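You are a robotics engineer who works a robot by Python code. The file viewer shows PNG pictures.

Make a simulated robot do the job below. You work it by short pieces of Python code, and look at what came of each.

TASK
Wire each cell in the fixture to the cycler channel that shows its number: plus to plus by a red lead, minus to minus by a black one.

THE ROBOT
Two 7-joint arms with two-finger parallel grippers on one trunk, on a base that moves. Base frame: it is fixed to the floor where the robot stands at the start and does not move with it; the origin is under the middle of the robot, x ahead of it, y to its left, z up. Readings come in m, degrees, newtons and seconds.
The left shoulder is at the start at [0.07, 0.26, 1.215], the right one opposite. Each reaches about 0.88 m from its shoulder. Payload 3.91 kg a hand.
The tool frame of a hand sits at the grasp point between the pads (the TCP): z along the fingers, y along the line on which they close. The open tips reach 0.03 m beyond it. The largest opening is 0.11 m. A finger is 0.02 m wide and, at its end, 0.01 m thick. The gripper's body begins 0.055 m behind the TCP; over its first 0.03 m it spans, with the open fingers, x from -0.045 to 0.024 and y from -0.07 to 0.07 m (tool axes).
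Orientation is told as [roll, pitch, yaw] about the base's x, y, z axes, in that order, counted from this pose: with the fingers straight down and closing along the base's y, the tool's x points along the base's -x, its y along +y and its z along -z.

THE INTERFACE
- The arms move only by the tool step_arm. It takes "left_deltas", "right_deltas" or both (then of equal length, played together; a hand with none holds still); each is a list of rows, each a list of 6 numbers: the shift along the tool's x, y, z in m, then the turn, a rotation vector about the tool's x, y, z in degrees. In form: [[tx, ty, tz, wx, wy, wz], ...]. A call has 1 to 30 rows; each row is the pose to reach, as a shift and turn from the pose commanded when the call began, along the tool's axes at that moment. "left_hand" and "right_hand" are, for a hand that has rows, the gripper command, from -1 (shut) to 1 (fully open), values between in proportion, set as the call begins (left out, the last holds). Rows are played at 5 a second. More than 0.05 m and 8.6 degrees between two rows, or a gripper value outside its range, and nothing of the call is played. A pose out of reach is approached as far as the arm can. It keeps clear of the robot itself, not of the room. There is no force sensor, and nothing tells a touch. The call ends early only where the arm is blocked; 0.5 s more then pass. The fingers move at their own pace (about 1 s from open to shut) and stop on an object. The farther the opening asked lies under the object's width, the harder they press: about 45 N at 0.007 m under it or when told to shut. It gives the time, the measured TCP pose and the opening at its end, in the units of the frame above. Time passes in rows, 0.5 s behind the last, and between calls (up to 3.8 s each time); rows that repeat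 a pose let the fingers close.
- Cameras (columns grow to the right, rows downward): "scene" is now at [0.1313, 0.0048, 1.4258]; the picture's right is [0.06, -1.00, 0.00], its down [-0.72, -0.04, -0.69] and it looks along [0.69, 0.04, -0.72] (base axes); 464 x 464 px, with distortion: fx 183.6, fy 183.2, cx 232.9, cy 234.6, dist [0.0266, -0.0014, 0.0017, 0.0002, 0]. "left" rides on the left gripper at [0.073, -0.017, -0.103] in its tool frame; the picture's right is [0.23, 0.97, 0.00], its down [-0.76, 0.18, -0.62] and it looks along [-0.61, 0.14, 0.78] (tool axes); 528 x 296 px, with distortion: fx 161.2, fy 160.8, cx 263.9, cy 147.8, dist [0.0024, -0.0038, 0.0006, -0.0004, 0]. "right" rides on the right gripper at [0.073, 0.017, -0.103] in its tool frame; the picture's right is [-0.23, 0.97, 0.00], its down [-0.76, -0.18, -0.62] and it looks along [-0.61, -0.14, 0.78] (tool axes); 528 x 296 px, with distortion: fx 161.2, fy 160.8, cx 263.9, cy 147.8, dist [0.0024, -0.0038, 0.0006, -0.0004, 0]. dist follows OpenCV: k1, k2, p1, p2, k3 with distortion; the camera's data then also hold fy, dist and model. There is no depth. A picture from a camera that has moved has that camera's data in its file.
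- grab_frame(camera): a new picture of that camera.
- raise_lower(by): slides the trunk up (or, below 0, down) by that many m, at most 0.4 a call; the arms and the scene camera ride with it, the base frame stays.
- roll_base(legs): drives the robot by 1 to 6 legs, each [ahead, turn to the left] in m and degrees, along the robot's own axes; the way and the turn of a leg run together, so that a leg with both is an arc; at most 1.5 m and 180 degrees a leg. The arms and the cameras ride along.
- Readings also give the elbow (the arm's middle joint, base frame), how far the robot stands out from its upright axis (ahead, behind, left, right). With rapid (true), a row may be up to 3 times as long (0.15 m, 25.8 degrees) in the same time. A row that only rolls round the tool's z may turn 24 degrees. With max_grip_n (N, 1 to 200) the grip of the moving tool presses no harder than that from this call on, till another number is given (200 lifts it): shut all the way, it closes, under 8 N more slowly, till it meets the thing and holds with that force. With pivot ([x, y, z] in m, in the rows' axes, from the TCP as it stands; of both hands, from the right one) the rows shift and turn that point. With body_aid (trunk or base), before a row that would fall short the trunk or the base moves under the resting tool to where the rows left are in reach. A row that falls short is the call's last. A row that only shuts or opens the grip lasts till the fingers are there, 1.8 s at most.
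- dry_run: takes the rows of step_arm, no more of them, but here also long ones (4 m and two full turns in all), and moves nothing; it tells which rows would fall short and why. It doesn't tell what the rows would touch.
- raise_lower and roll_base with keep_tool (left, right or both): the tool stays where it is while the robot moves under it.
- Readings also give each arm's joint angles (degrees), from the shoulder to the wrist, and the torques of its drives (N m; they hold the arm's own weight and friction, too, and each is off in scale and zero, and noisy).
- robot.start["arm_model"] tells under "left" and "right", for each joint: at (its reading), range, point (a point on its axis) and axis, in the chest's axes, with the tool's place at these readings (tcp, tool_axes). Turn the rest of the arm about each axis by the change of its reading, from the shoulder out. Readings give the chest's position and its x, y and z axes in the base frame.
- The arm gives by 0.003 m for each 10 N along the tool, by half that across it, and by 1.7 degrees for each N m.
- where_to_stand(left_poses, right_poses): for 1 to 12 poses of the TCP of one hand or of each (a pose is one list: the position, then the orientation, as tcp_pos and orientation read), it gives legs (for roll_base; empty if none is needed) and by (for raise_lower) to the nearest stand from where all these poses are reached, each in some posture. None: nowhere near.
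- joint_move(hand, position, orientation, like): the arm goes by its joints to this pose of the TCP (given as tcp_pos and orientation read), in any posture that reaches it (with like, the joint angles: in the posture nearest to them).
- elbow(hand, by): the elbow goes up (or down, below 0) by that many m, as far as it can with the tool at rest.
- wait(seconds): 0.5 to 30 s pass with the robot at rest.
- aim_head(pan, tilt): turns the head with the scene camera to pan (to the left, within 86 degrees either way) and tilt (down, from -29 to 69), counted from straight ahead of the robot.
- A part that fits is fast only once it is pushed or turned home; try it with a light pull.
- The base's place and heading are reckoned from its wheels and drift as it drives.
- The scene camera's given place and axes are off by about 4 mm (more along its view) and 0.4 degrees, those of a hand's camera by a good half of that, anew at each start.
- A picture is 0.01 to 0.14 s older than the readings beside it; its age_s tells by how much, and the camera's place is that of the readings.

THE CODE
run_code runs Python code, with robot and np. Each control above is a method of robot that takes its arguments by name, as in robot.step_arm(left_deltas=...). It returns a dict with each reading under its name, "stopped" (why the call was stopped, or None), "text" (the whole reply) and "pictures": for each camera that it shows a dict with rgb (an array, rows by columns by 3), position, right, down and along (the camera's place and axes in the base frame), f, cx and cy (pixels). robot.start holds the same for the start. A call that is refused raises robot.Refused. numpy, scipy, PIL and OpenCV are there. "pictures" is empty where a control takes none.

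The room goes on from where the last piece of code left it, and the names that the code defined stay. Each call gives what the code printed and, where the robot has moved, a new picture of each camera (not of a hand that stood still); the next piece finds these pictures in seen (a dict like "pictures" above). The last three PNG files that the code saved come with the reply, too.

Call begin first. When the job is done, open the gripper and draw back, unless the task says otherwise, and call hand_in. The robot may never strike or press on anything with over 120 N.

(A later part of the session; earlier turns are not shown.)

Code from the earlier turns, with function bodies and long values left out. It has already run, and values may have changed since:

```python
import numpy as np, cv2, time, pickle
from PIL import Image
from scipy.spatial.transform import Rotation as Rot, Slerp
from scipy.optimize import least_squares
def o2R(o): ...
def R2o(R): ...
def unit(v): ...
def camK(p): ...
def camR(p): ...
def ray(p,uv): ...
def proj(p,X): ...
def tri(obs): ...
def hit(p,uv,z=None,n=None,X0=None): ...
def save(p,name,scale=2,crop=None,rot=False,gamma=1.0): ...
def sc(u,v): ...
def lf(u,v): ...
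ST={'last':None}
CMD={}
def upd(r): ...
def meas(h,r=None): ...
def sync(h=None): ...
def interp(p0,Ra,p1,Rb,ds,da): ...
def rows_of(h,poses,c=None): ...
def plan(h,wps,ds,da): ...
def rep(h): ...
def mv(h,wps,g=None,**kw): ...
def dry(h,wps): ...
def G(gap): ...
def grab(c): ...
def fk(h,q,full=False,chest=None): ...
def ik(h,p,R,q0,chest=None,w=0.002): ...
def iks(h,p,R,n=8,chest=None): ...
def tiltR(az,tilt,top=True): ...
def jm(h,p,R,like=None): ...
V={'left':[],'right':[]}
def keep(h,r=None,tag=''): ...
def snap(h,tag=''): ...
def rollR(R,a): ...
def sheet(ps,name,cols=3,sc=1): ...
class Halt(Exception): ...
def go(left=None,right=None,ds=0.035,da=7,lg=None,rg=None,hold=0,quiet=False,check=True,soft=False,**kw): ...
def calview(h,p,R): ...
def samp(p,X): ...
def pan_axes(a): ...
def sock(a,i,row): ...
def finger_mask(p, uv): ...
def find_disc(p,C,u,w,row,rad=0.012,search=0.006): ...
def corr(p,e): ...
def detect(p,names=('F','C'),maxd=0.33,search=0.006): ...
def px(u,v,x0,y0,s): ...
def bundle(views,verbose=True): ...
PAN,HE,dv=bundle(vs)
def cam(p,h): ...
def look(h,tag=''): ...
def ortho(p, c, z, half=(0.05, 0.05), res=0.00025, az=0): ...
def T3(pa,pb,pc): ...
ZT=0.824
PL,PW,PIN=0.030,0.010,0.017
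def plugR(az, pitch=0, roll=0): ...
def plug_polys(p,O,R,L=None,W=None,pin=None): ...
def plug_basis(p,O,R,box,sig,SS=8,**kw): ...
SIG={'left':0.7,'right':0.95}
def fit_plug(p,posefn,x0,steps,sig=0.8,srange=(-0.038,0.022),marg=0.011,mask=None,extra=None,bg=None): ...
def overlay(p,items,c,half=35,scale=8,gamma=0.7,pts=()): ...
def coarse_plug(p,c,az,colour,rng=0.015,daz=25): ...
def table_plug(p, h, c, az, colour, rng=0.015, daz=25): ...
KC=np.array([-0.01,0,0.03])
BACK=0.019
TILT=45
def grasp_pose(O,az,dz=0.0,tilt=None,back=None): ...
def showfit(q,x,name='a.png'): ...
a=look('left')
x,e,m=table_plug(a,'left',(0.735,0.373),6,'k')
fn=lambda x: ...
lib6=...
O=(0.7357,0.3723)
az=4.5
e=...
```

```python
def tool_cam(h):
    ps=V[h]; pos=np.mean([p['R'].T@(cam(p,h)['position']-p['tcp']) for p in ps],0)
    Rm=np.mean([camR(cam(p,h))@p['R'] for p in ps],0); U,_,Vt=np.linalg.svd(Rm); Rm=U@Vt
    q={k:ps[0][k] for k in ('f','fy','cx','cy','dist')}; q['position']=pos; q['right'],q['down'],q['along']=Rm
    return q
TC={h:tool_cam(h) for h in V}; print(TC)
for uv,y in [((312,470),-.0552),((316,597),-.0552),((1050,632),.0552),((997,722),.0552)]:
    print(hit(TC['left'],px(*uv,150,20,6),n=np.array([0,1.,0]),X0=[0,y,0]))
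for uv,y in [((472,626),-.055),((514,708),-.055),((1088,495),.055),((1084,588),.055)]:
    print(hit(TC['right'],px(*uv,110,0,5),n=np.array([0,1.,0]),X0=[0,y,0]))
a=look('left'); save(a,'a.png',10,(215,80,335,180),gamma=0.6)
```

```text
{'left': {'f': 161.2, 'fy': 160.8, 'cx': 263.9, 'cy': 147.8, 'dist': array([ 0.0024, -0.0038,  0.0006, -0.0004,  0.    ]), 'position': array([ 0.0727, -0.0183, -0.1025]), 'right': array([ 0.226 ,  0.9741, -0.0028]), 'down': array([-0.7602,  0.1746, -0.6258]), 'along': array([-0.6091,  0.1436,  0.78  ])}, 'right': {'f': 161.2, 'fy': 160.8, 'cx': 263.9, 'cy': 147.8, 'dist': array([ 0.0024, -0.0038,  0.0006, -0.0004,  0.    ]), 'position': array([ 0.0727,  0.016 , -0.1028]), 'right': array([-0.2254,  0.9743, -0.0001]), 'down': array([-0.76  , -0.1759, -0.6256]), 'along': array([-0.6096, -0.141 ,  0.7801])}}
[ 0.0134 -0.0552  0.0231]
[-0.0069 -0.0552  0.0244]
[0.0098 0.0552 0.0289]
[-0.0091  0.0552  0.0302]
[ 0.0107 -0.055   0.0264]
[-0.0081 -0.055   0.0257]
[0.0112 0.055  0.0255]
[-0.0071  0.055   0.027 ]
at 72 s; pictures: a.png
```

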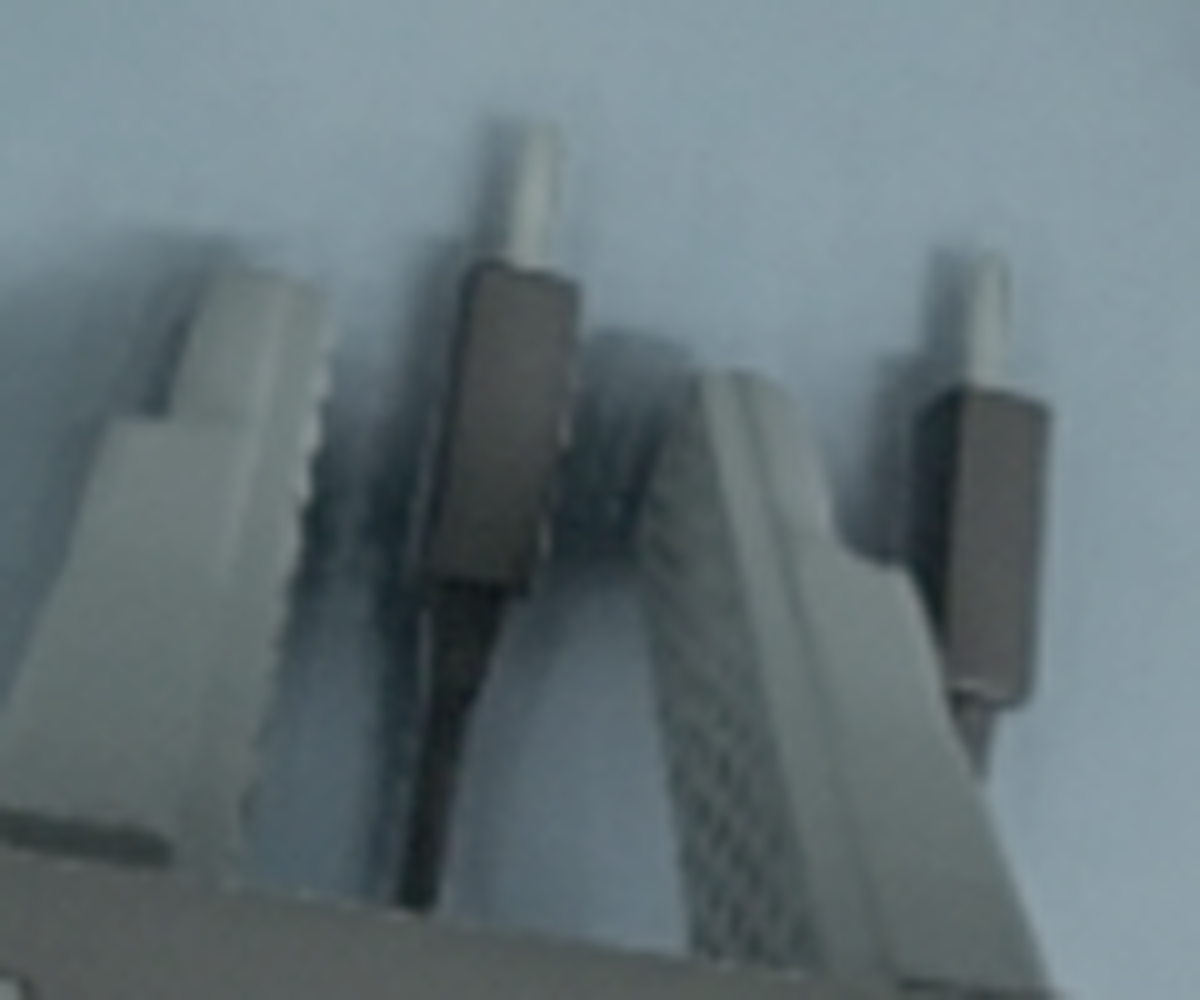

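```python
for dz in [-0.005,-0.006,-0.007,-0.008,-0.009]:
    r=mv('left',[grasp_pose(O,az,dz)],hold=1,quiet=True,check=False)
    p,R=meas('left'); pf,Rf=fk('left',r['left_joint angles']); c=grab('left')
    e=(p-CMD['left'][0])*1e3;e2=(pf-CMD['left'][0])*1e3
    print(dz,e.round(1),e2.round(1),np.round((c['position']-CMD['left'][0]-CMD['left'][1]@[0.0733,-0.017,-0.1025])*1e3,1),np.degrees(Rot.from_matrix(R@CMD['left'][1].T).as_rotvec()).round(1),r['left_joint torques'])
    if (e[2]+e2[2])/2>1.5: break
```

```text
-0.005 [-0.6  1.   1.3] [0.2 0.3 1.3] [-0.1 -0.   1.2] [ 0.  -0.1  0.1] [18.42, 3.27, 5.12, -1.49, 1.1, -0.62, -0.17]
-0.006 [-0.7  1.   2.3] [-1.8 -1.3  1.5] [-1.   0.6  2.9] [ 0.  -0.2  0.1] [17.56, 3.34, 4.19, -0.74, 0.89, -0.5, -0.14]
at 73 s; pictures: scene
```

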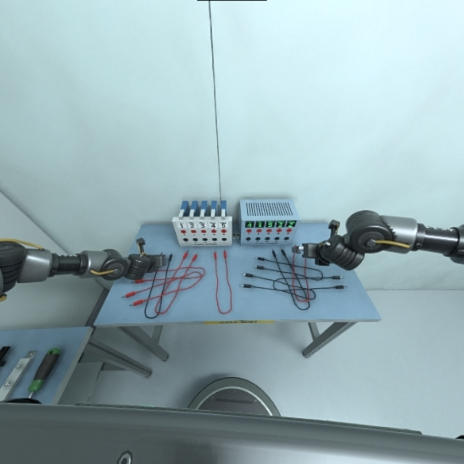

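```python
KC=np.array([-0.009,0,0.0257])
mv('left',[grasp_pose(O,az,0.002),grasp_pose(O,az,0.0)],ds=0.003,hold=1)
def grip(h,gap,rows=3,**kw):
    r=upd(robot.step_arm(**{h+'_deltas':[[0]*6]*rows,h+'_hand':G(gap)},**kw))
    if r['stopped']: print('STOP',r['stopped']); sync(h)
    return r[h+'_finger_gap']
print(grip('left',0,4)); rep('left')
g0=look('left')
mv('left',[grasp_pose(O,az,0.03)],ds=0.01,hold=2)
g1=look('left')
sheet([overlay(g0,[],(264,120),half=(45,45),scale=8,gamma=.6),overlay(g1,[],(264,120),half=(45,45),scale=8,gamma=.6)],'a.png',2)
```

```text
left [0.7041 0.3693 0.8484] [  -0.1   45.1 -175.5] gap 0.032 err mm [-0.9 -0.6 -0.1] [ 0.1 -0.1  0.1] q [68.6, 46.7, -117.3, 88.6, -5.2, -40.6, -65.3]
0.0107
left [0.7052 0.3709 0.8486] [  -0.1   45.2 -175.4] gap 0.0107 err mm [0.2 1.  0.1] [ 0.1 -0.2  0.2] q [68.6, 46.8, -117.3, 88.6, -5.0, -40.5, -65.4]
left [0.7033 0.3705 0.8772] [   0.    45.1 -175.5] gap 0.0107 err mm [-1.7  0.6 -1.3] [ 0.  -0.1  0. ] q [71.6, 49.3, -115.6, 93.4, -9.8, -42.1, -64.1]
at 77 s; pictures: scene, left, a.png
```

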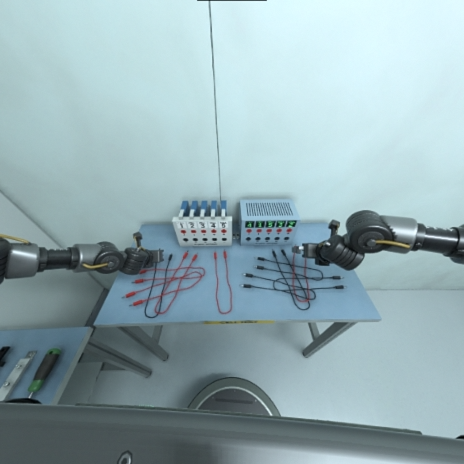

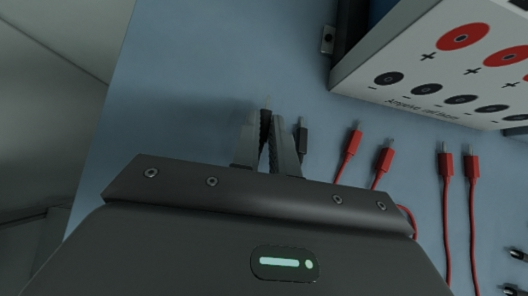

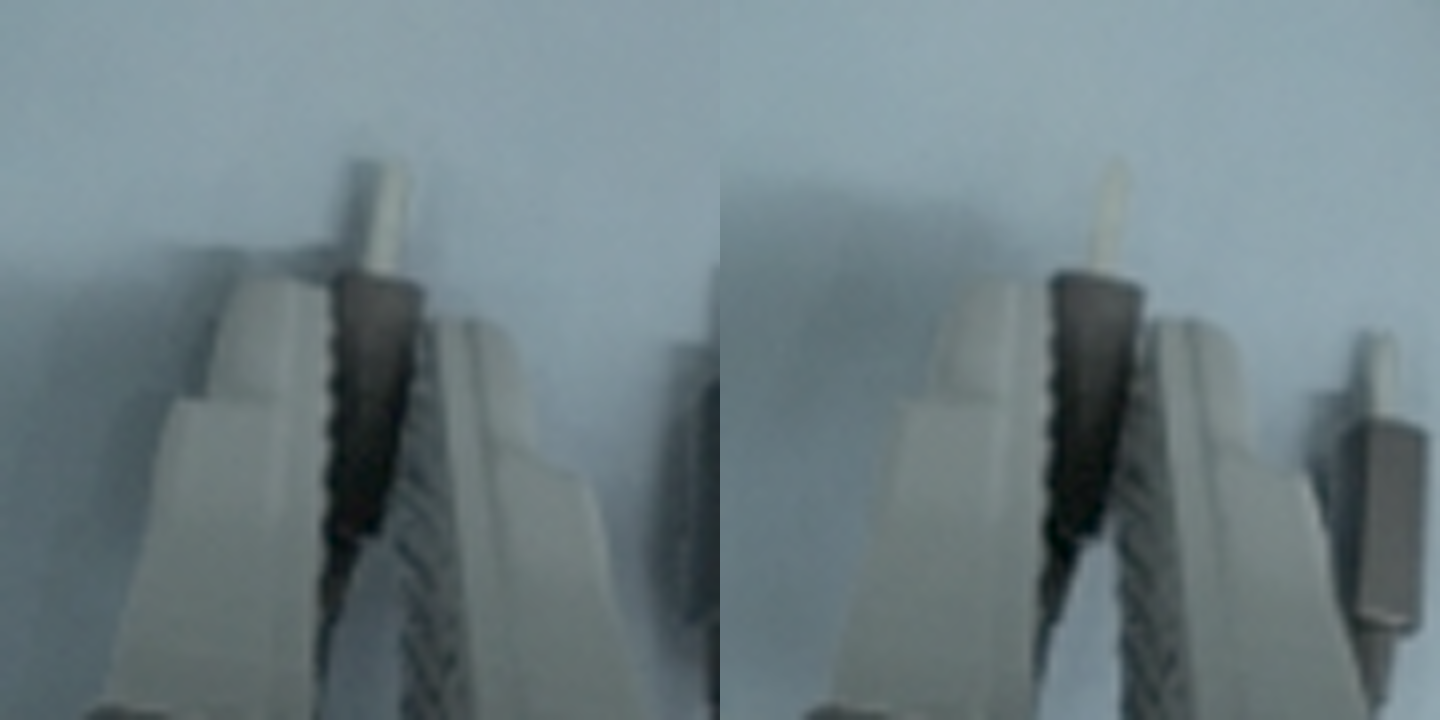

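```python
PW=0.011
HOLD={}
def nominal_hold(back=None):
    R=tiltR(0,TILT); return KC+R.T@np.array([back or BACK,0,PW/2]),R.T@plugR(0)
HOLD['left']=nominal_hold()
def hand_fit(h,q,free_pitch=False):
    t=dict(TC[h]); t['rgb']=q['rgb']; O0,Rp=HOLD[h]
    fn=lambda x:(O0+Rp@np.array([x[0],x[1],0]),Rp@plugR(x[2]))
    x,e=fit_plug(t,fn,[0,0,0],[.0003,.0003,.7],SIG[h],srange=(-0.002,0.022),marg=0.008)
    return x,e,overlay(t,[fn(x)],(264,115),half=(30,30),scale=8,gamma=.6)
for g in (g0,g1):
    x,e,im=hand_fit('left',g); print(x,e)
def tool_for(h,O,Rp):
    Ot,Rt=HOLD[h]; R=Rp@Rt.T; return np.array(O)-R@Ot,R
def at_socket(h,nm,i,row,d,off=(0,0)):
    # d: distance of the pin's tip from the panel ; off: (right, up)
    a=PAN[nm];n,u,w=pan_axes(a)
    return tool_for(h,sock(a,i,row)-n*(d+PIN)+u*off[0]+w*off[1],plugR(a[3]))
mv('left',[at_socket('left','F',0,0,0.035),at_socket('left','F',0,0,0.012)],ds=0.02,hold=2)
w=[([0.66,-0.10,0.97],tiltR(35,50)),([0.725,0.10,0.91],tiltR(65,62))]
print(dry('right',w))
Image.fromarray(im).save('a.png')
```

```text
[-0.0003  0.0018 -9.6525] 9.667902879271516
[-0.0005  0.002  -1.6874] 5.435713861177585
left [0.7405 0.2581 0.8891] [  -0.1   45.1 -175.5] gap 0.0106 err mm [-0.  -0.1  1.1] [ 0.1 -0.1  0.3] q [71.5, 35.0, -108.2, 89.0, -25.0, -49.0, -52.9]
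every row is in reach
at 79 s; pictures: scene, left, a.png
```

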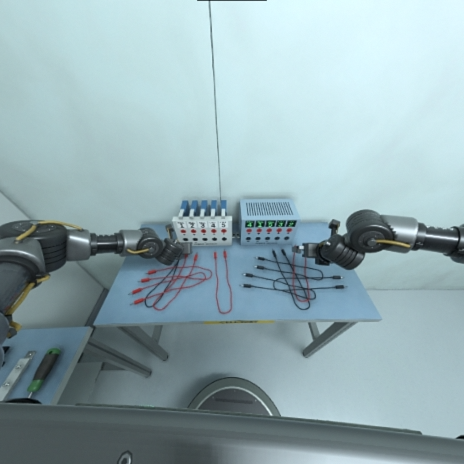

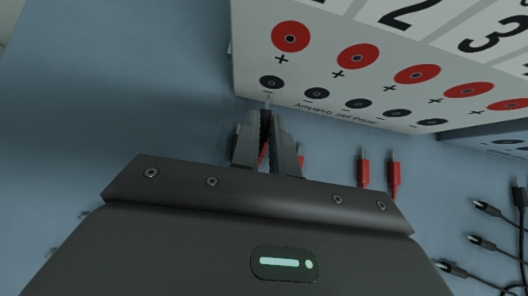

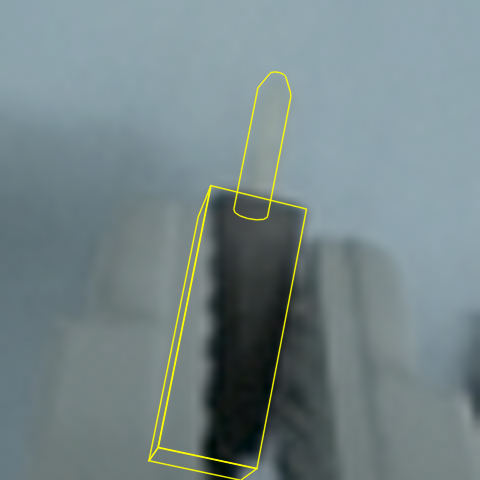

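```python
mv('right',w,g=-1,hold=2)
def refine(q,names=('F','C'),maxd=0.33):
    det=detect(q,names,maxd=maxd)
    if len(det)<3: print('few discs',len(det)); return q,det
    X=np.array([sock(PAN[d[0]],d[1],d[2]) for d in det]);uv=np.array([d[3] for d in det])
    so=least_squares(lambda e:np.r_[((proj(corr(q,e),X)-uv)/0.07).ravel(),e/[.7,.7,.7,.1,.1,.1]],np.zeros(6),loss='soft_l1',f_scale=2)
    r=corr(q,so.x); r['adj']=so.x; r['nd']=len(det)
    return r,det
a,da=refine(look('left'));b,db=refine(look('right'))
print(a.get('adj'),len(da),b.get('adj'),len(db))
S=sock(PAN['F'],0,0);n,u,wv=pan_axes(PAN['F']);Rp=plugR(PAN['F'][3]);O=S-n*(0.012+PIN)
sheet([overlay(q,[(O,Rp)],proj(q,O+n*.01),half=(35,35),scale=10,gamma=.6,pts=[S]) for q in (a,b)],'a.png',2)
save(seen['scene'],'b.png',5,(110,190,360,320))
```

```text
right [0.7246 0.0984 0.9094] [   0.5   62.1 -114.5] gap 0.0 err mm [-0.4 -1.6 -0.6] [-0.  -0.3  0.1] q [64.7, 7.5, -104.1, 62.6, -2.6, 2.1, -107.8]
[ 0.3087 -0.9537 -0.5619  0.0326 -0.0564  0.0507] 9 [-0.1011 -0.5519  1.4047  0.1023  0.0252  0.0404] 8
at 83 s; pictures: scene, right, a.png, b.png
```

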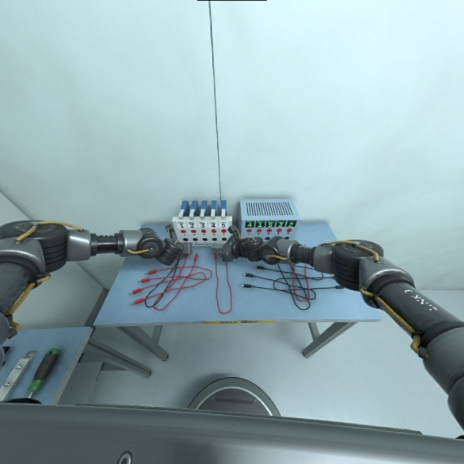

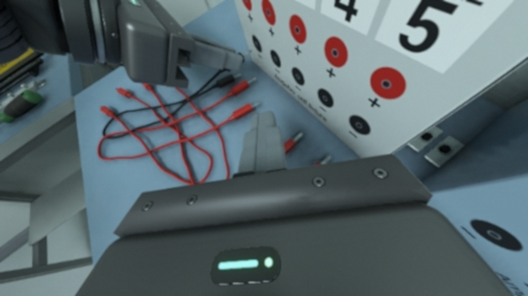

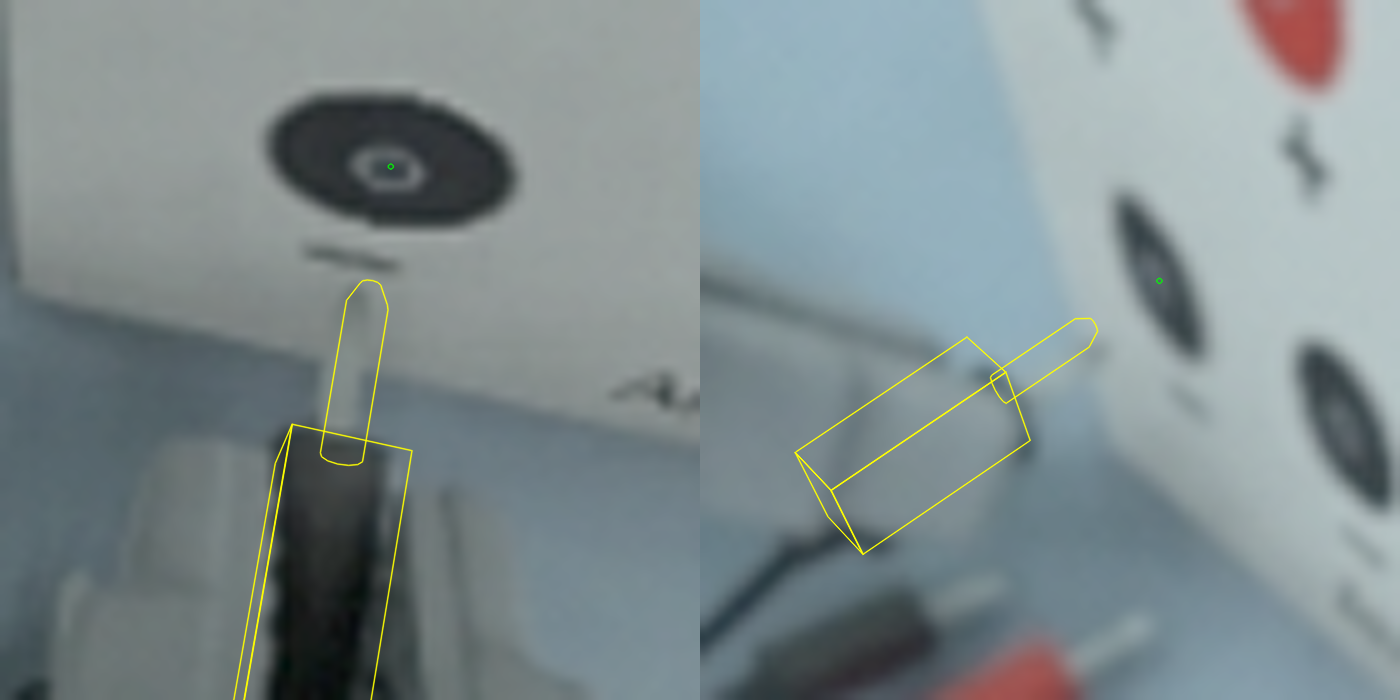

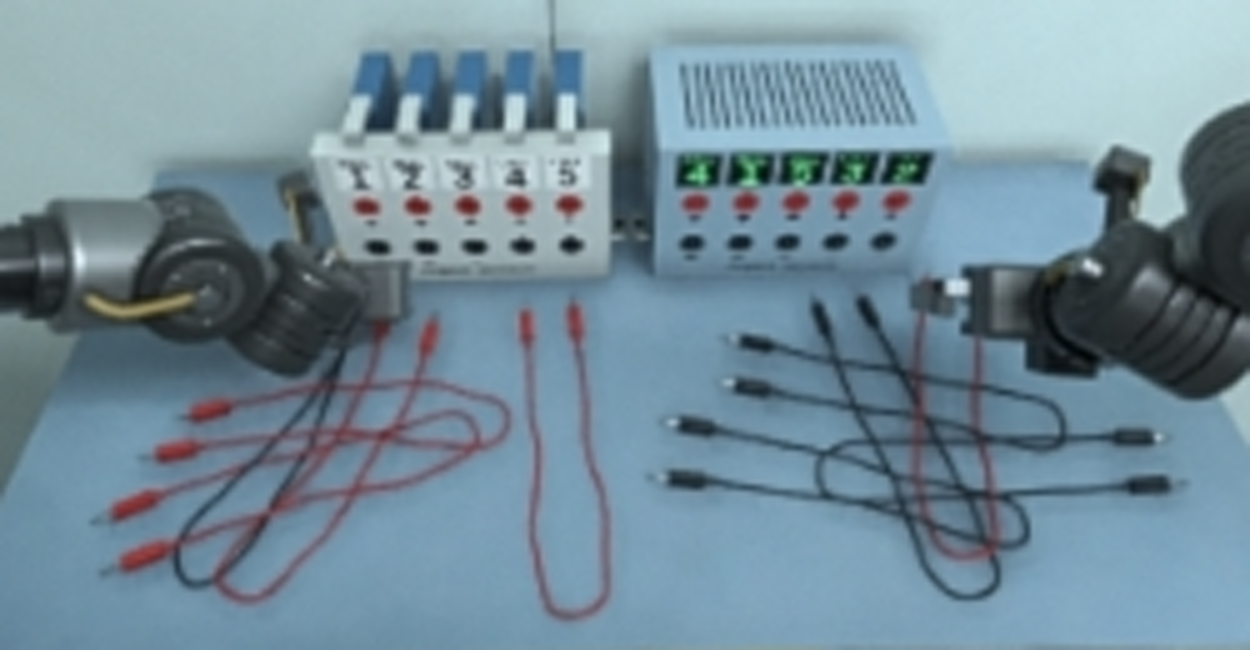

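```python
def lookn(h,n=4):
    ps=[grab(h) for i in range(n-1)]+[snap(h)]
    p=dict(ps[-1]); p['rgb']=np.mean([q['rgb'].astype(np.float32) for q in ps],0)
    return cam(p,h)
def chroma(q):
    im=q['rgb'].astype(np.float32); c=np.log((im[...,0]+8)/(im[...,2]+8))
    r=dict(q); r['rgb']=np.repeat(np.clip((c+0.42)/0.5,0,1)[...,None]*255,3,2); return r
t0=time.time()
a,da=refine(lookn('left',6));b,db=refine(lookn('right',6)); print(time.time()-t0)
sheet([overlay(q,[(O,Rp)],proj(q,O+n*.01),half=(25,25),scale=12,gamma=g,pts=[S]) for q,g in ((a,1),(b,1),(chroma(a),1),(chroma(b),1))],'a.png',2)
```

```text
7.561826229095459
at 83 s; pictures: a.png
```

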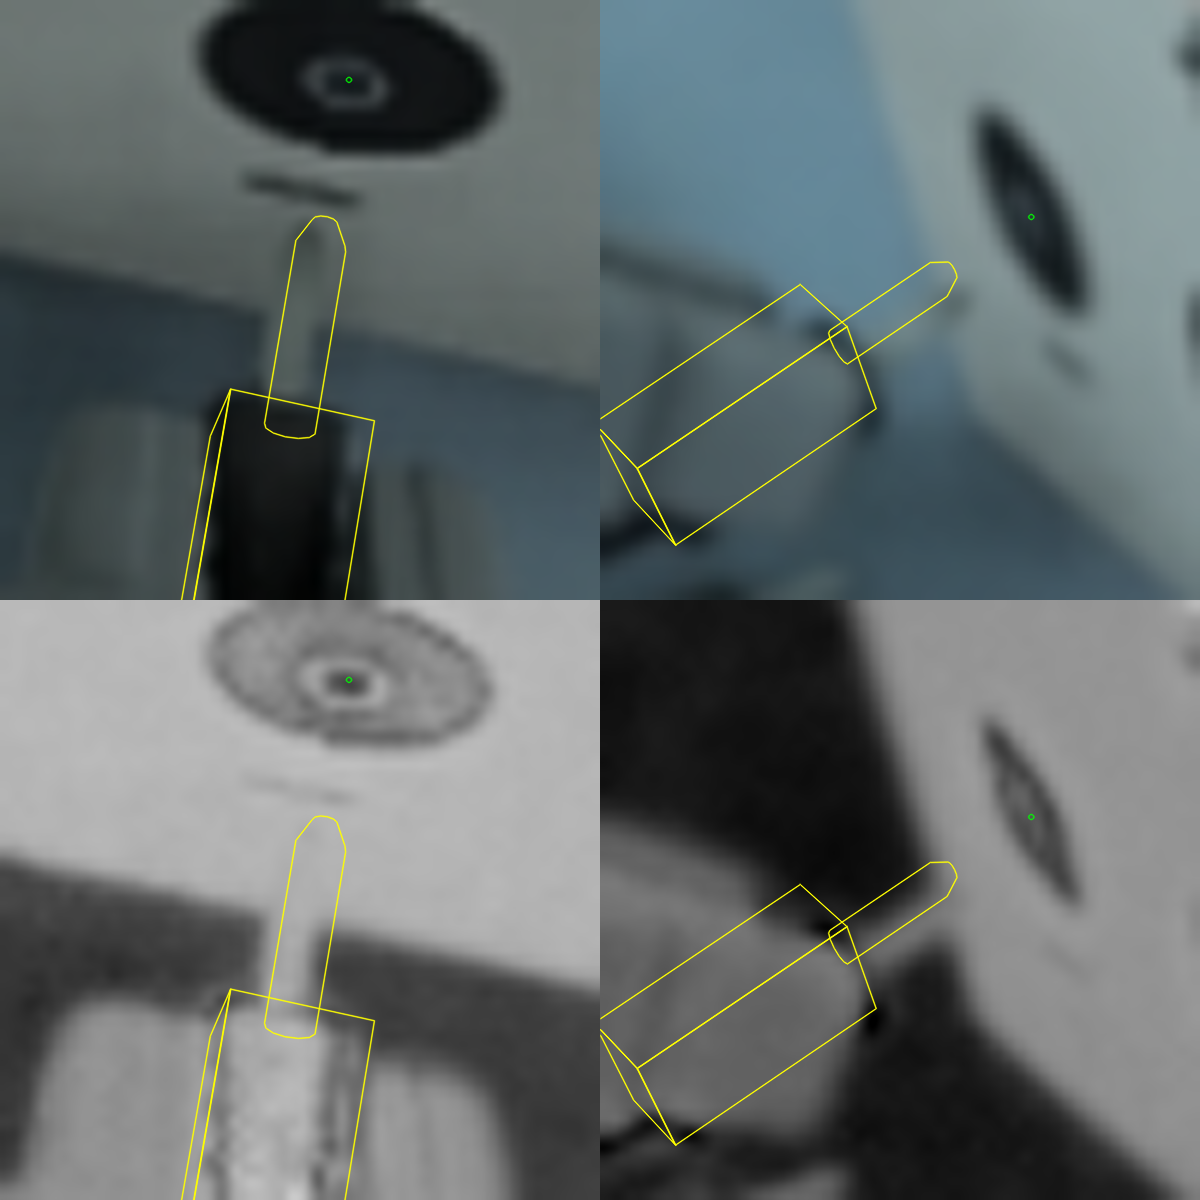

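```python
def ray_pts(h,c,az,idx):
    obs=[];ims=[]
    for k in idx:
        q,_=refine(cam(V[h][k],h))
        x,e,m=table_plug(q,h,c,az,'r',rng=0.012,daz=12)
        O=np.array([x[0],x[1],ZT+PW/2]); mid=O-plugR(x[2])[:,0]*0.015
        print(h,k,x,round(e,1),round(m,2),unit(mid-q['position']))
        ims.append(overlay(q,[(O,plugR(x[2]))],proj(q,mid),half=(20,25),scale=6))
        obs.append((q,proj(q,mid)))
    return obs,ims
o1,i1=ray_pts('left',(0.755,0.108),5,[0,3,6,8,9,11,13]); o2,i2=ray_pts('right',(0.755,0.108),5,[3,5,6,8])
print(tri(o1),tri(o2),tri(o1+o2))
sheet(i1+i2,'a.png',6)
```

```text
left 0 [0.7593 0.1211 9.2026] 7.8 0.91 [ 0.4444 -0.347  -0.8259]
left 3 [ 0.7598  0.1199 10.2481] 4.6 0.96 [ 0.409  -0.0497 -0.9112]
left 6 [ 0.7614  0.1205 10.3393] 7.4 0.96 [ 0.1855 -0.2228 -0.957 ]
left 8 [ 0.7601  0.1212 10.3609] 6.7 0.94 [ 0.384  -0.2718 -0.8824]
left 9 [0.7606 0.12   9.3982] 5.0 0.96 [ 0.2559 -0.1146 -0.9599]
left 11 [0.7599 0.1258 9.2858] 9.4 0.85 [ 0.2672 -0.7555 -0.5982]
left 13 [0.7602 0.1274 8.1392] 10.6 0.8 [ 0.2138 -0.838  -0.5021]
right 3 [ 0.7602  0.1155 10.9218] 8.4 0.88 [ 0.2652  0.6329 -0.7274]
right 5 [ 0.7615  0.1132 11.6442] 10.6 0.81 [ 0.0875  0.7959 -0.599 ]
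right 6 [ 0.7615  0.1143 11.465 ] 10.6 0.84 [ 0.0539  0.7606 -0.647 ]
right 8 [ 0.7606  0.1145 11.1723] 7.8 0.85 [ 0.2431  0.6988 -0.6727]
(array([0.7474, 0.1168, 0.8244]), [0.19, 0.08, 0.19, 0.11, 0.19, 0.08, 0.07]) (array([0.7474, 0.1167, 0.8247]), [0.19, 0.12, 0.18, 0.15]) (array([0.7474, 0.1169, 0.8245]), [0.2, 0.07, 0.19, 0.09, 0.19, 0.12, 0.06, 0.14, 0.1, 0.2, 0.17])
at 83 s; pictures: a.png
```

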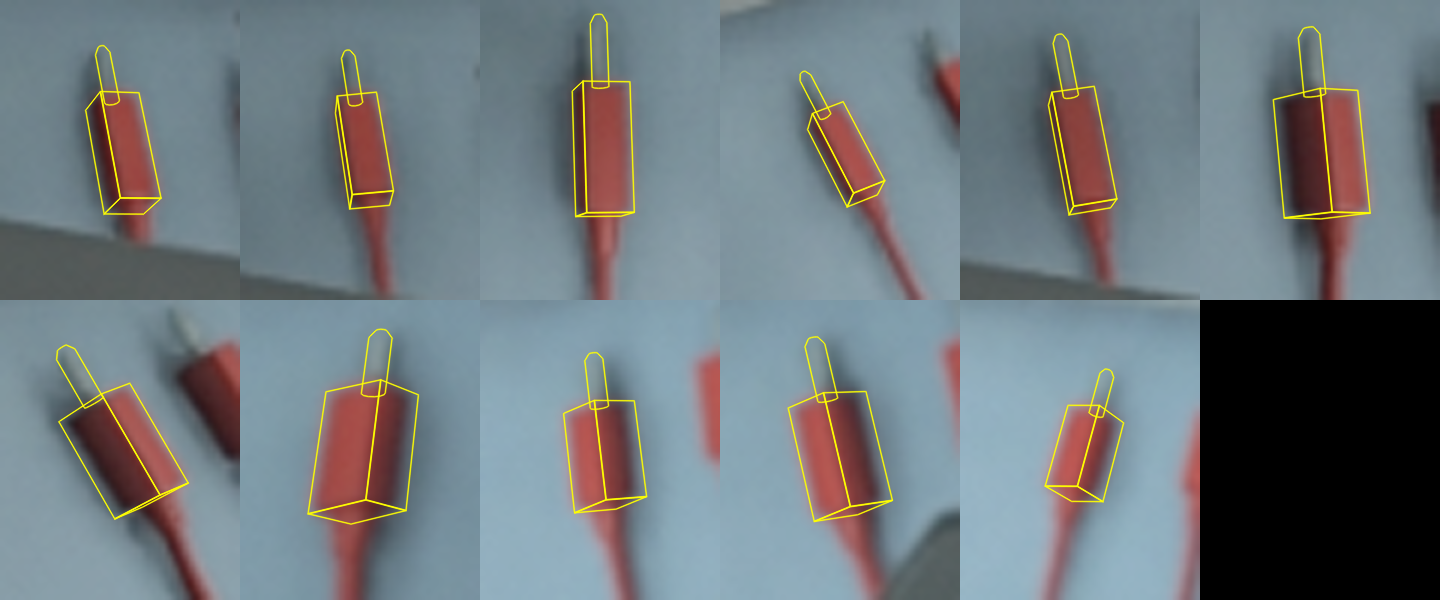

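```python
ZT=0.8200; PW=0.010; KC=np.array([-0.01,0,0.03])
HOLD['left']=nominal_hold(0.0167)
def hand_fit(h,q,hold=None):
    t=dict(TC[h]); t['rgb']=q['rgb']; O0,Rp=hold or HOLD[h]
    # axial place from the dark/red front edge, lateral place from the pin and the body
    fn=lambda x:(O0+Rp@np.array([x[0],x[1],0]),Rp)
    x,e=min([fit_plug(t,fn,[d,0.001],[.0003,.0003],SIG[h],srange=(0.0,0.022),marg=0.006) for d in (-0.002,0,0.002)],key=lambda r:r[1])
    return x,e,overlay(t,[fn(x)],(264,115),half=(25,25),scale=12,gamma=.6)
x,e,im=hand_fit('left',g1); print(x,e)
x2,e,im2=hand_fit('left',a); print(x2,e)
t=chroma(dict(TC['left'],rgb=g1['rgb'])); im3=overlay(t,[(HOLD['left'][0]+HOLD['left'][1]@np.r_[x,0],HOLD['left'][1])],(264,115),half=(25,25),scale=12,gamma=1)
sheet([im,im2,im3],'a.png',3)
```

```text
[0.0014 0.001 ] 3.8535304426529713
[0.0015 0.0008] 18.36781772539614
at 83 s; pictures: a.png
```

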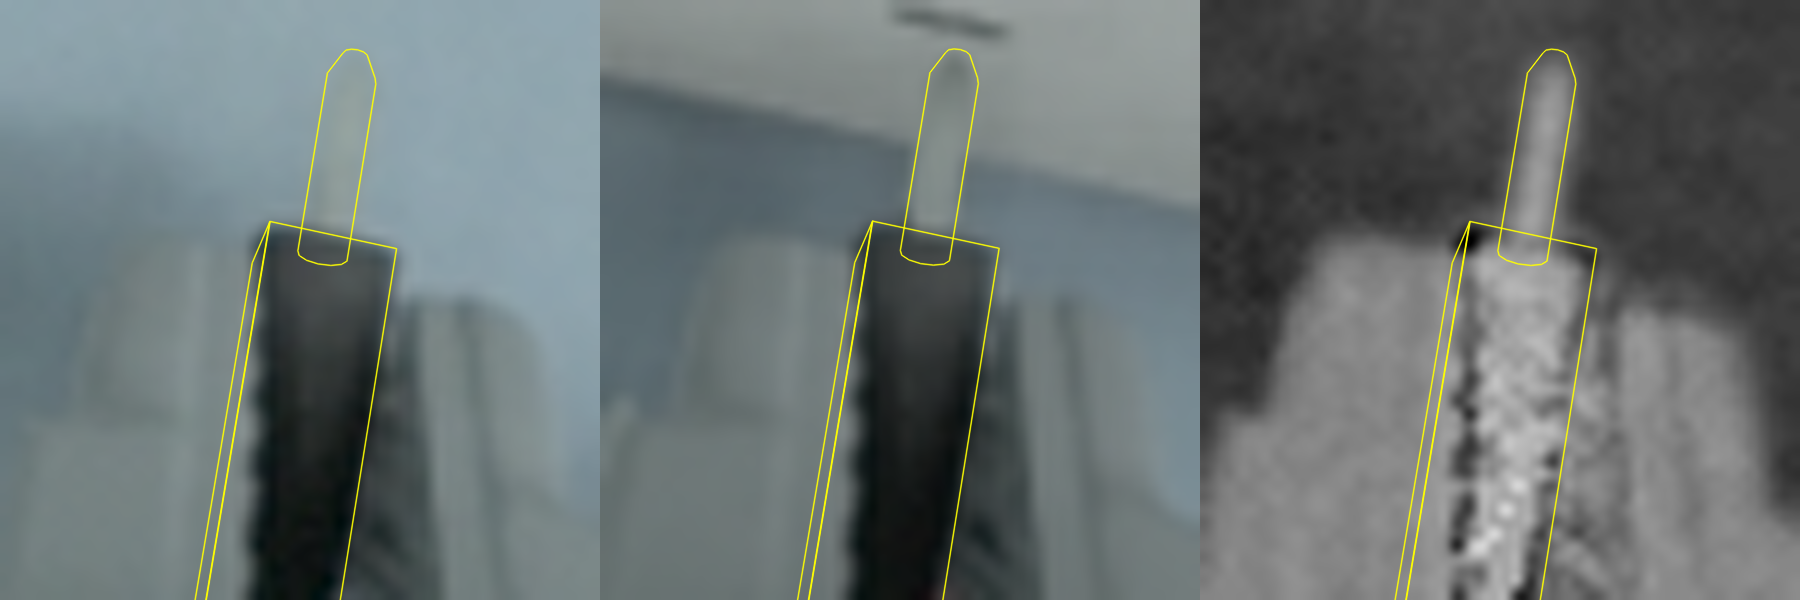

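```python
HOLD['left']=(HOLD['left'][0]+HOLD['left'][1]@np.array([0.0014,0.0009,0]),HOLD['left'][1])
def plug_seen(h,q):
    Rt=camR(q).T@camR(TC[h]); pt=q['position']-Rt@TC[h]['position']
    return pt+Rt@HOLD[h][0],Rt@HOLD[h][1]
def sock_err(h,q,nm,i,row):
    a=PAN[nm];n,u,w=pan_axes(a); O,Rp=plug_seen(h,q); tip=O+Rp[:,0]*PIN-sock(a,i,row)
    return np.array([-tip@n,tip@u,tip@w]),np.degrees([np.arcsin(Rp[:,0]@u),np.arcsin(Rp[:,0]@w)])
def shift(h,nm,d,hold=1,**kw):
    # d: (toward the panel, right, up)
    n,u,w=pan_axes(PAN[nm]); p,R=CMD[h]
    return mv(h,[(p+n*d[0]+u*d[1]+w*d[2],R)],hold=hold,quiet=True,**kw)
def servo(h,nm,i,row,d=0.005,off=(0,0),tol=0.0003,nmax=4):
    for k in range(nmax+1):
        q,det=refine(look(h),maxd=0.28); e,an=sock_err(h,q,nm,i,row)
        print('  gap,right,up mm',(e*1e3).round(2),'ang',an.round(1),'discs',len(det))
        c=np.array([e[0]-d,off[0]-e[1],off[1]-e[2]])
        if (np.abs(c[1:]).max()<tol and abs(c[0])<0.001) or k==nmax: break
        shift(h,nm,c,hold=2,check=False)
    return q,e
mv('left',[at_socket('left','F',0,0,0.008)],ds=0.01,hold=2)
a,e=servo('left','F',0,0,0.008)
b,db=refine(lookn('right',3)); O,Rp=plug_seen('left',a)
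sheet([overlay(q,[(O,Rp)],proj(q,O+n*.01),half=(25,25),scale=12,gamma=g,pts=[S]) for q,g in ((a,.7),(b,1),(chroma(b),1))],'a.png',3)
```

```text
left [0.7414 0.2576 0.8917] [  -0.1   45.1 -175.5] gap 0.0106 err mm [-1.7  0.1 -0.5] [ 0.1 -0.1  0.3] q [71.7, 35.0, -107.9, 88.9, -25.5, -48.8, -52.8]
  gap,right,up mm [ 8.03 -0.57 -0.54] ang [-0.3  0.1] discs 9
  gap,right,up mm [7.95 0.41 0.22] ang [-0.3  0.1] discs 9
  gap,right,up mm [ 7.68  0.19 -0.04] ang [-0.3  0.1] discs 9
at 85 s; pictures: scene, left, a.png
```

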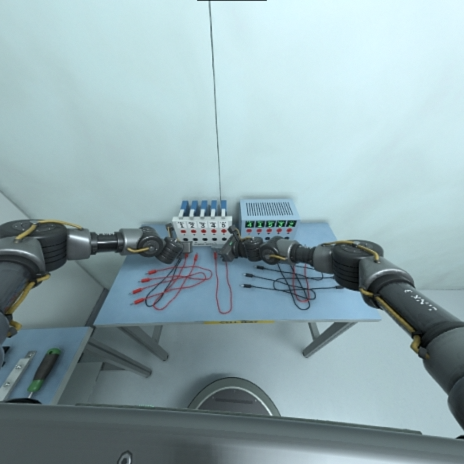

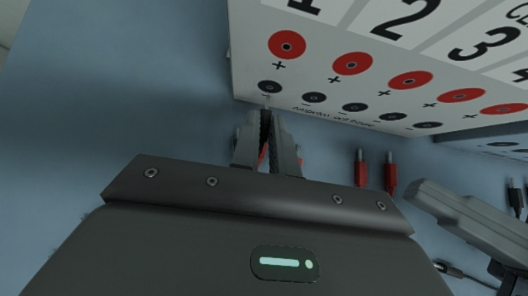

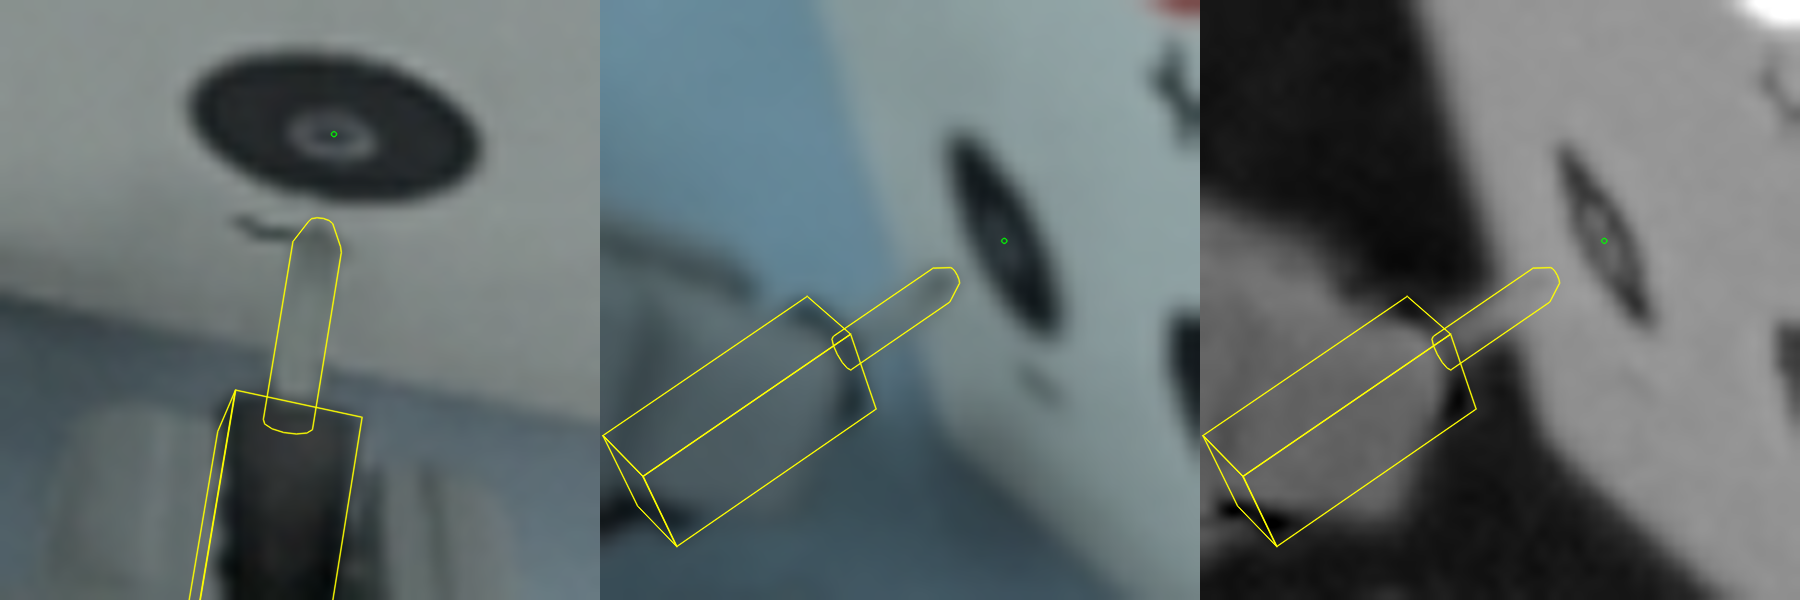

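```python
def push_steps(h,nm,i,row,e0,targets,maxlag=0.004):
    cur=e0[0]
    for t in targets:
        r=shift(h,nm,(cur-t,0,0),hold=1,check=False,ds=0.004,soft=True); cur=t
        q,det=refine(look(h),maxd=0.28); e,an=sock_err(h,q,nm,i,row); lag=e[0]-cur
        print('cmd %.1f'%(t*1e3),'seen',(e*1e3).round(1),'lag %.1f'%(lag*1e3),an.round(1),len(det),r[h+'_joint torques'],r[h+'_finger_gap'])
        if lag>maxlag or r['stopped']: break
    return q,e,cur
a,e,cur=push_steps('left','F',0,0,e,[0.002,0,-0.002,-0.004,-0.006,-0.008,-0.010],0.003)
b,db=refine(look('right')); O,Rp=plug_seen('left',a)
sheet([overlay(q,[(O,Rp)],proj(q,O+n*.01),half=(25,25),scale=12,gamma=g,pts=[S]) for q,g in ((a,.7),(b,1))],'a.png',2)
```

```text
cmd 2.0 seen [ 2.7 -0.1 -0.6] lag 0.7 [-0.3  0.1] 8 [23.81, 1.53, 7.24, -1.17, 1.11, -0.87, -0.06] 0.0106
cmd 0.0 seen [ 0.2 -0.4 -0.8] lag 0.2 [-0.4  0.1] 8 [23.62, 1.13, 7.18, -1.04, 1.21, -0.86, -0.13] 0.0106
cmd -2.0 seen [-1.2  0.5  0. ] lag 0.8 [-0.3  0.1] 8 [23.26, 1.43, 6.7, -1.12, 1.26, -0.84, -0.17] 0.0106
cmd -4.0 seen [-2.7  0.1 -0.3] lag 1.3 [-0.4  0.1] 8 [23.68, 1.11, 6.94, -0.99, 1.29, -0.81, -0.16] 0.0106
cmd -6.0 seen [-4.5 -0.  -0.1] lag 1.5 [-0.4  0.1] 7 [24.22, 1.4, 6.93, -0.99, 1.38, -0.68, -0.17] 0.0106
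cmd -8.0 seen [-5.6  0.  -0.1] lag 2.4 [-0.4  0. ] 7 [24.21, 0.38, 7.59, -1.15, 1.57, -0.9, -0.12] 0.0106
cmd -10.0 seen [-8.2  0.  -0.1] lag 1.8 [-0.5  0. ] 7 [24.5, 0.55, 7.12, -0.8, 1.68, -0.81, -0.17] 0.0106
at 89 s; pictures: scene, left, a.png
```

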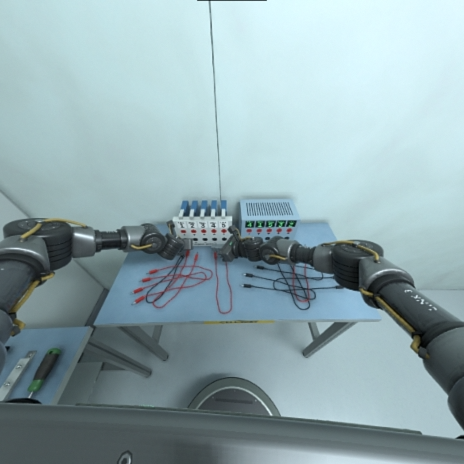

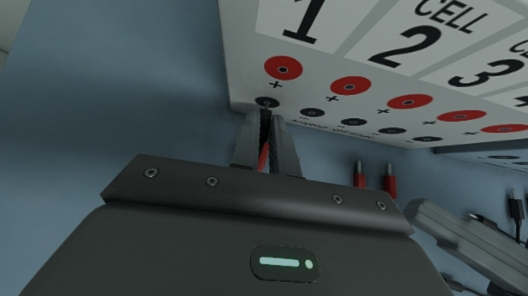

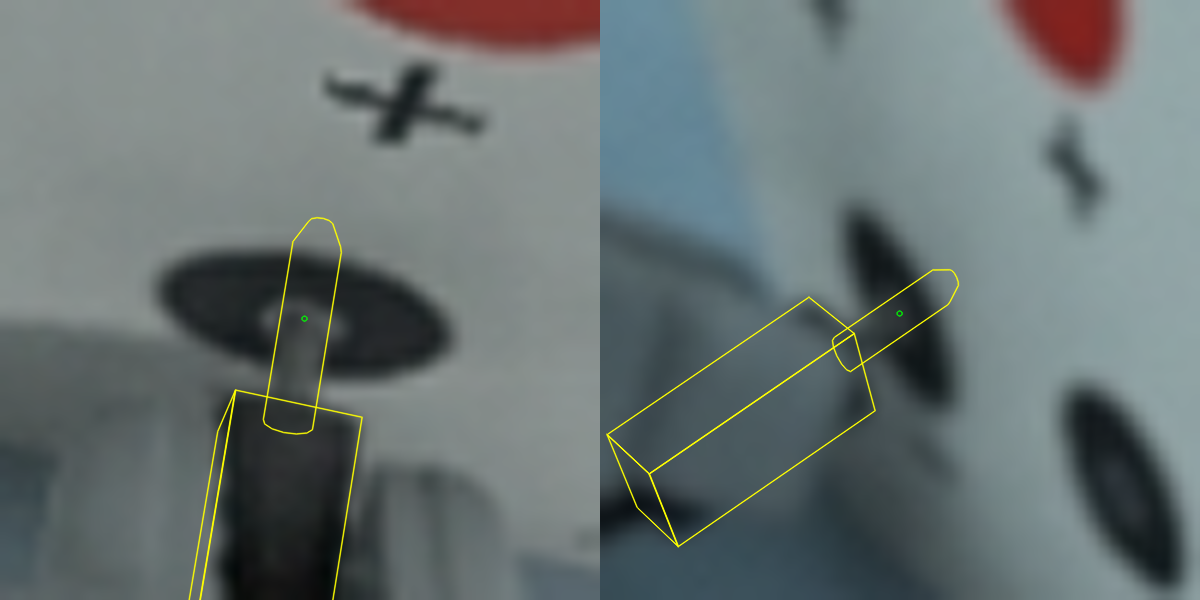

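```python
a,e,cur=push_steps('left','F',0,0,[cur],[-0.012,-0.014,-0.016,-0.018,-0.0195,-0.021,-0.0225],0.0048)
b,db=refine(look('right')); O,Rp=plug_seen('left',a)
sheet([overlay(q,[(O,Rp)],proj(q,O+n*.0),half=(25,25),scale=12,gamma=g,pts=[S]) for q,g in ((a,.6),(b,.7))],'a.png',2)
```

```text
cmd -12.0 seen [-8.8  0.  -0.1] lag 3.2 [-0.5 -0.1] 7 [25.6, -0.13, 8.24, -1.32, 1.71, -0.79, -0.17] 0.0106
cmd -14.0 seen [-10.9   0.   -0.1] lag 3.1 [-0.4 -0.2] 6 [26.1, -0.01, 8.68, -1.56, 1.91, -0.86, -0.17] 0.0106
cmd -16.0 seen [-11.8   0.   -0.1] lag 4.2 [-0.3 -0.3] 5 [27.86, 2.03, 8.59, -2.46, 2.17, -1.33, -0.17] 0.0106
cmd -18.0 seen [-12.7   0.   -0.1] lag 5.3 [-0.3 -0.3] 7 [27.12, 0.45, 8.59, -3.06, 2.43, -1.3, -0.2] 0.0106
at 92 s; pictures: scene, left, a.png
```

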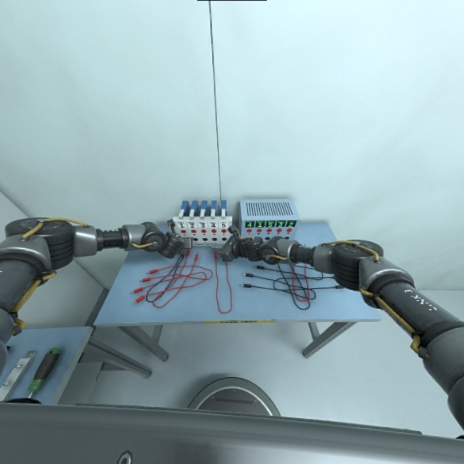

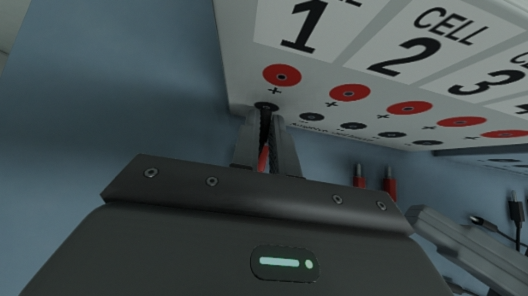

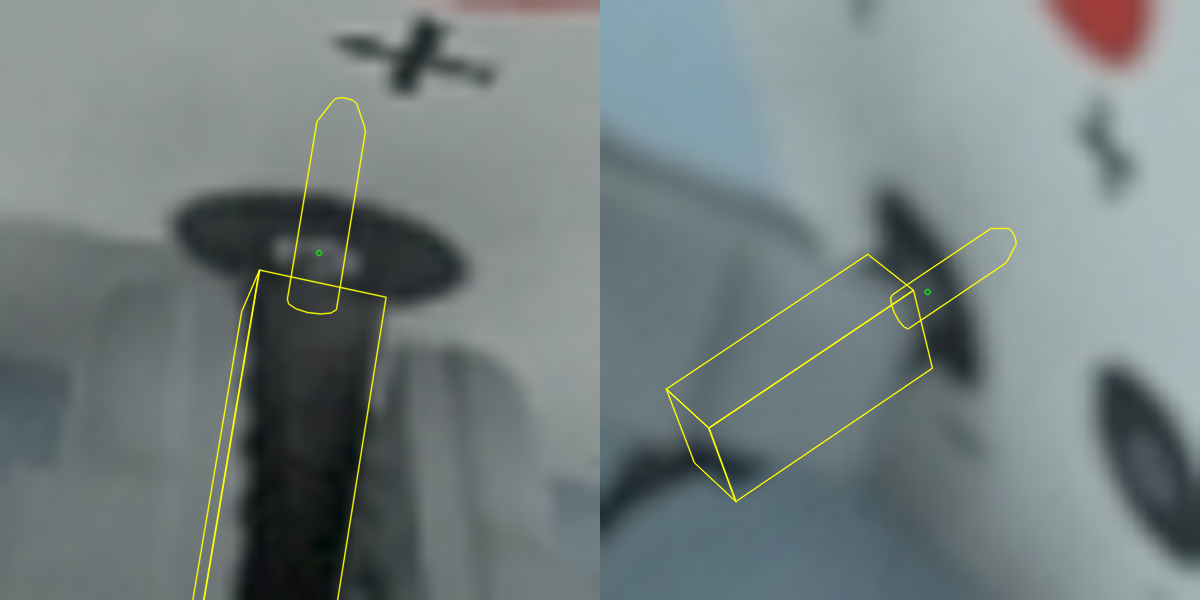

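```python
def jac(h,q,pt_tool):
    p0,Ra=fk(h,q); X0=p0+Ra@pt_tool; J=[]
    for i in range(7):
        d=np.zeros(7);d[i]=0.01; p,R=fk(h,np.array(q)+d)
        J.append(np.r_[(p+R@pt_tool-X0),Rot.from_matrix(R@Ra.T).as_rotvec()]/np.radians(0.01))
    return np.array(J)
def force(h,tau,tau0,q=None):
    J=jac(h,q or ST['last'][h+'_joint angles'],HOLD[h][0])[:,:3]; w=1/np.array([.4,.4,.3,.25,.08,.08,.05])
    F,res=np.linalg.lstsq(J*w[:,None],(np.array(tau)-tau0)*w,rcond=None)[:2]
    return F.round(1),res
tau0=np.mean([[23.81, 1.53, 7.24, -1.17, 1.11, -0.87, -0.06],[23.62, 1.13, 7.18, -1.04, 1.21, -0.86, -0.13]],0)
for t in [[24.21, 0.38, 7.59, -1.15, 1.57, -0.9, -0.12],[25.6, -0.13, 8.24, -1.32, 1.71, -0.79, -0.17],[26.1, -0.01, 8.68, -1.56, 1.91, -0.86, -0.17],[27.86, 2.03, 8.59, -2.46, 2.17, -1.33, -0.17],[27.12, 0.45, 8.59, -3.06, 2.43, -1.3, -0.2]]: print(force('left',t,tau0))
print(jac('left',ST['last']['left_joint angles'],HOLD['left'][0]))
print(a['position']); rep('left')
save(b,'a.png',3,gamma=0.7); save(seen['scene'],'b.png',8,(130,190,260,280),gamma=0.7)
```

```text
(array([ 2.2, -0.9, -0.4]), array([2.4845]))
(array([ 2.9, -1.5,  0.1]), array([5.4225]))
(array([ 4.1, -1.6,  0.2]), array([4.3977]))
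(array([5.6, 0.1, 1.4]), array([12.7889]))
(array([ 9.9, -0.8, -2.1]), array([6.6983]))
[[ 0.4458 -0.0001  0.6369 -0.0004 -1.      0.0001]
 [-0.0022  0.7431  0.0008  0.3077 -0.0001  0.9515]
 [ 0.2421 -0.1915  0.3449 -0.7982 -0.5443  0.2581]
 [-0.236  -0.4265  0.0007 -0.4456  0.2452 -0.861 ]
 [ 0.1452 -0.1264  0.1376 -0.7463 -0.6329  0.2059]
 [-0.078  -0.1915 -0.0992 -0.6185  0.5452 -0.5659]
 [-0.0011  0.0063 -0.0006 -0.7015 -0.0588  0.7102]]
[0.7422 0.2746 1.0164]
left [0.7641 0.2584 0.894 ] [  -0.2   44.6 -175.6] gap 0.0106 err mm [-4.6 -0.9  1.4] [0.1 0.4 0.3] q [72.0, 33.0, -107.0, 83.4, -26.3, -45.0, -53.8]
at 92 s; pictures: a.png, b.png
```

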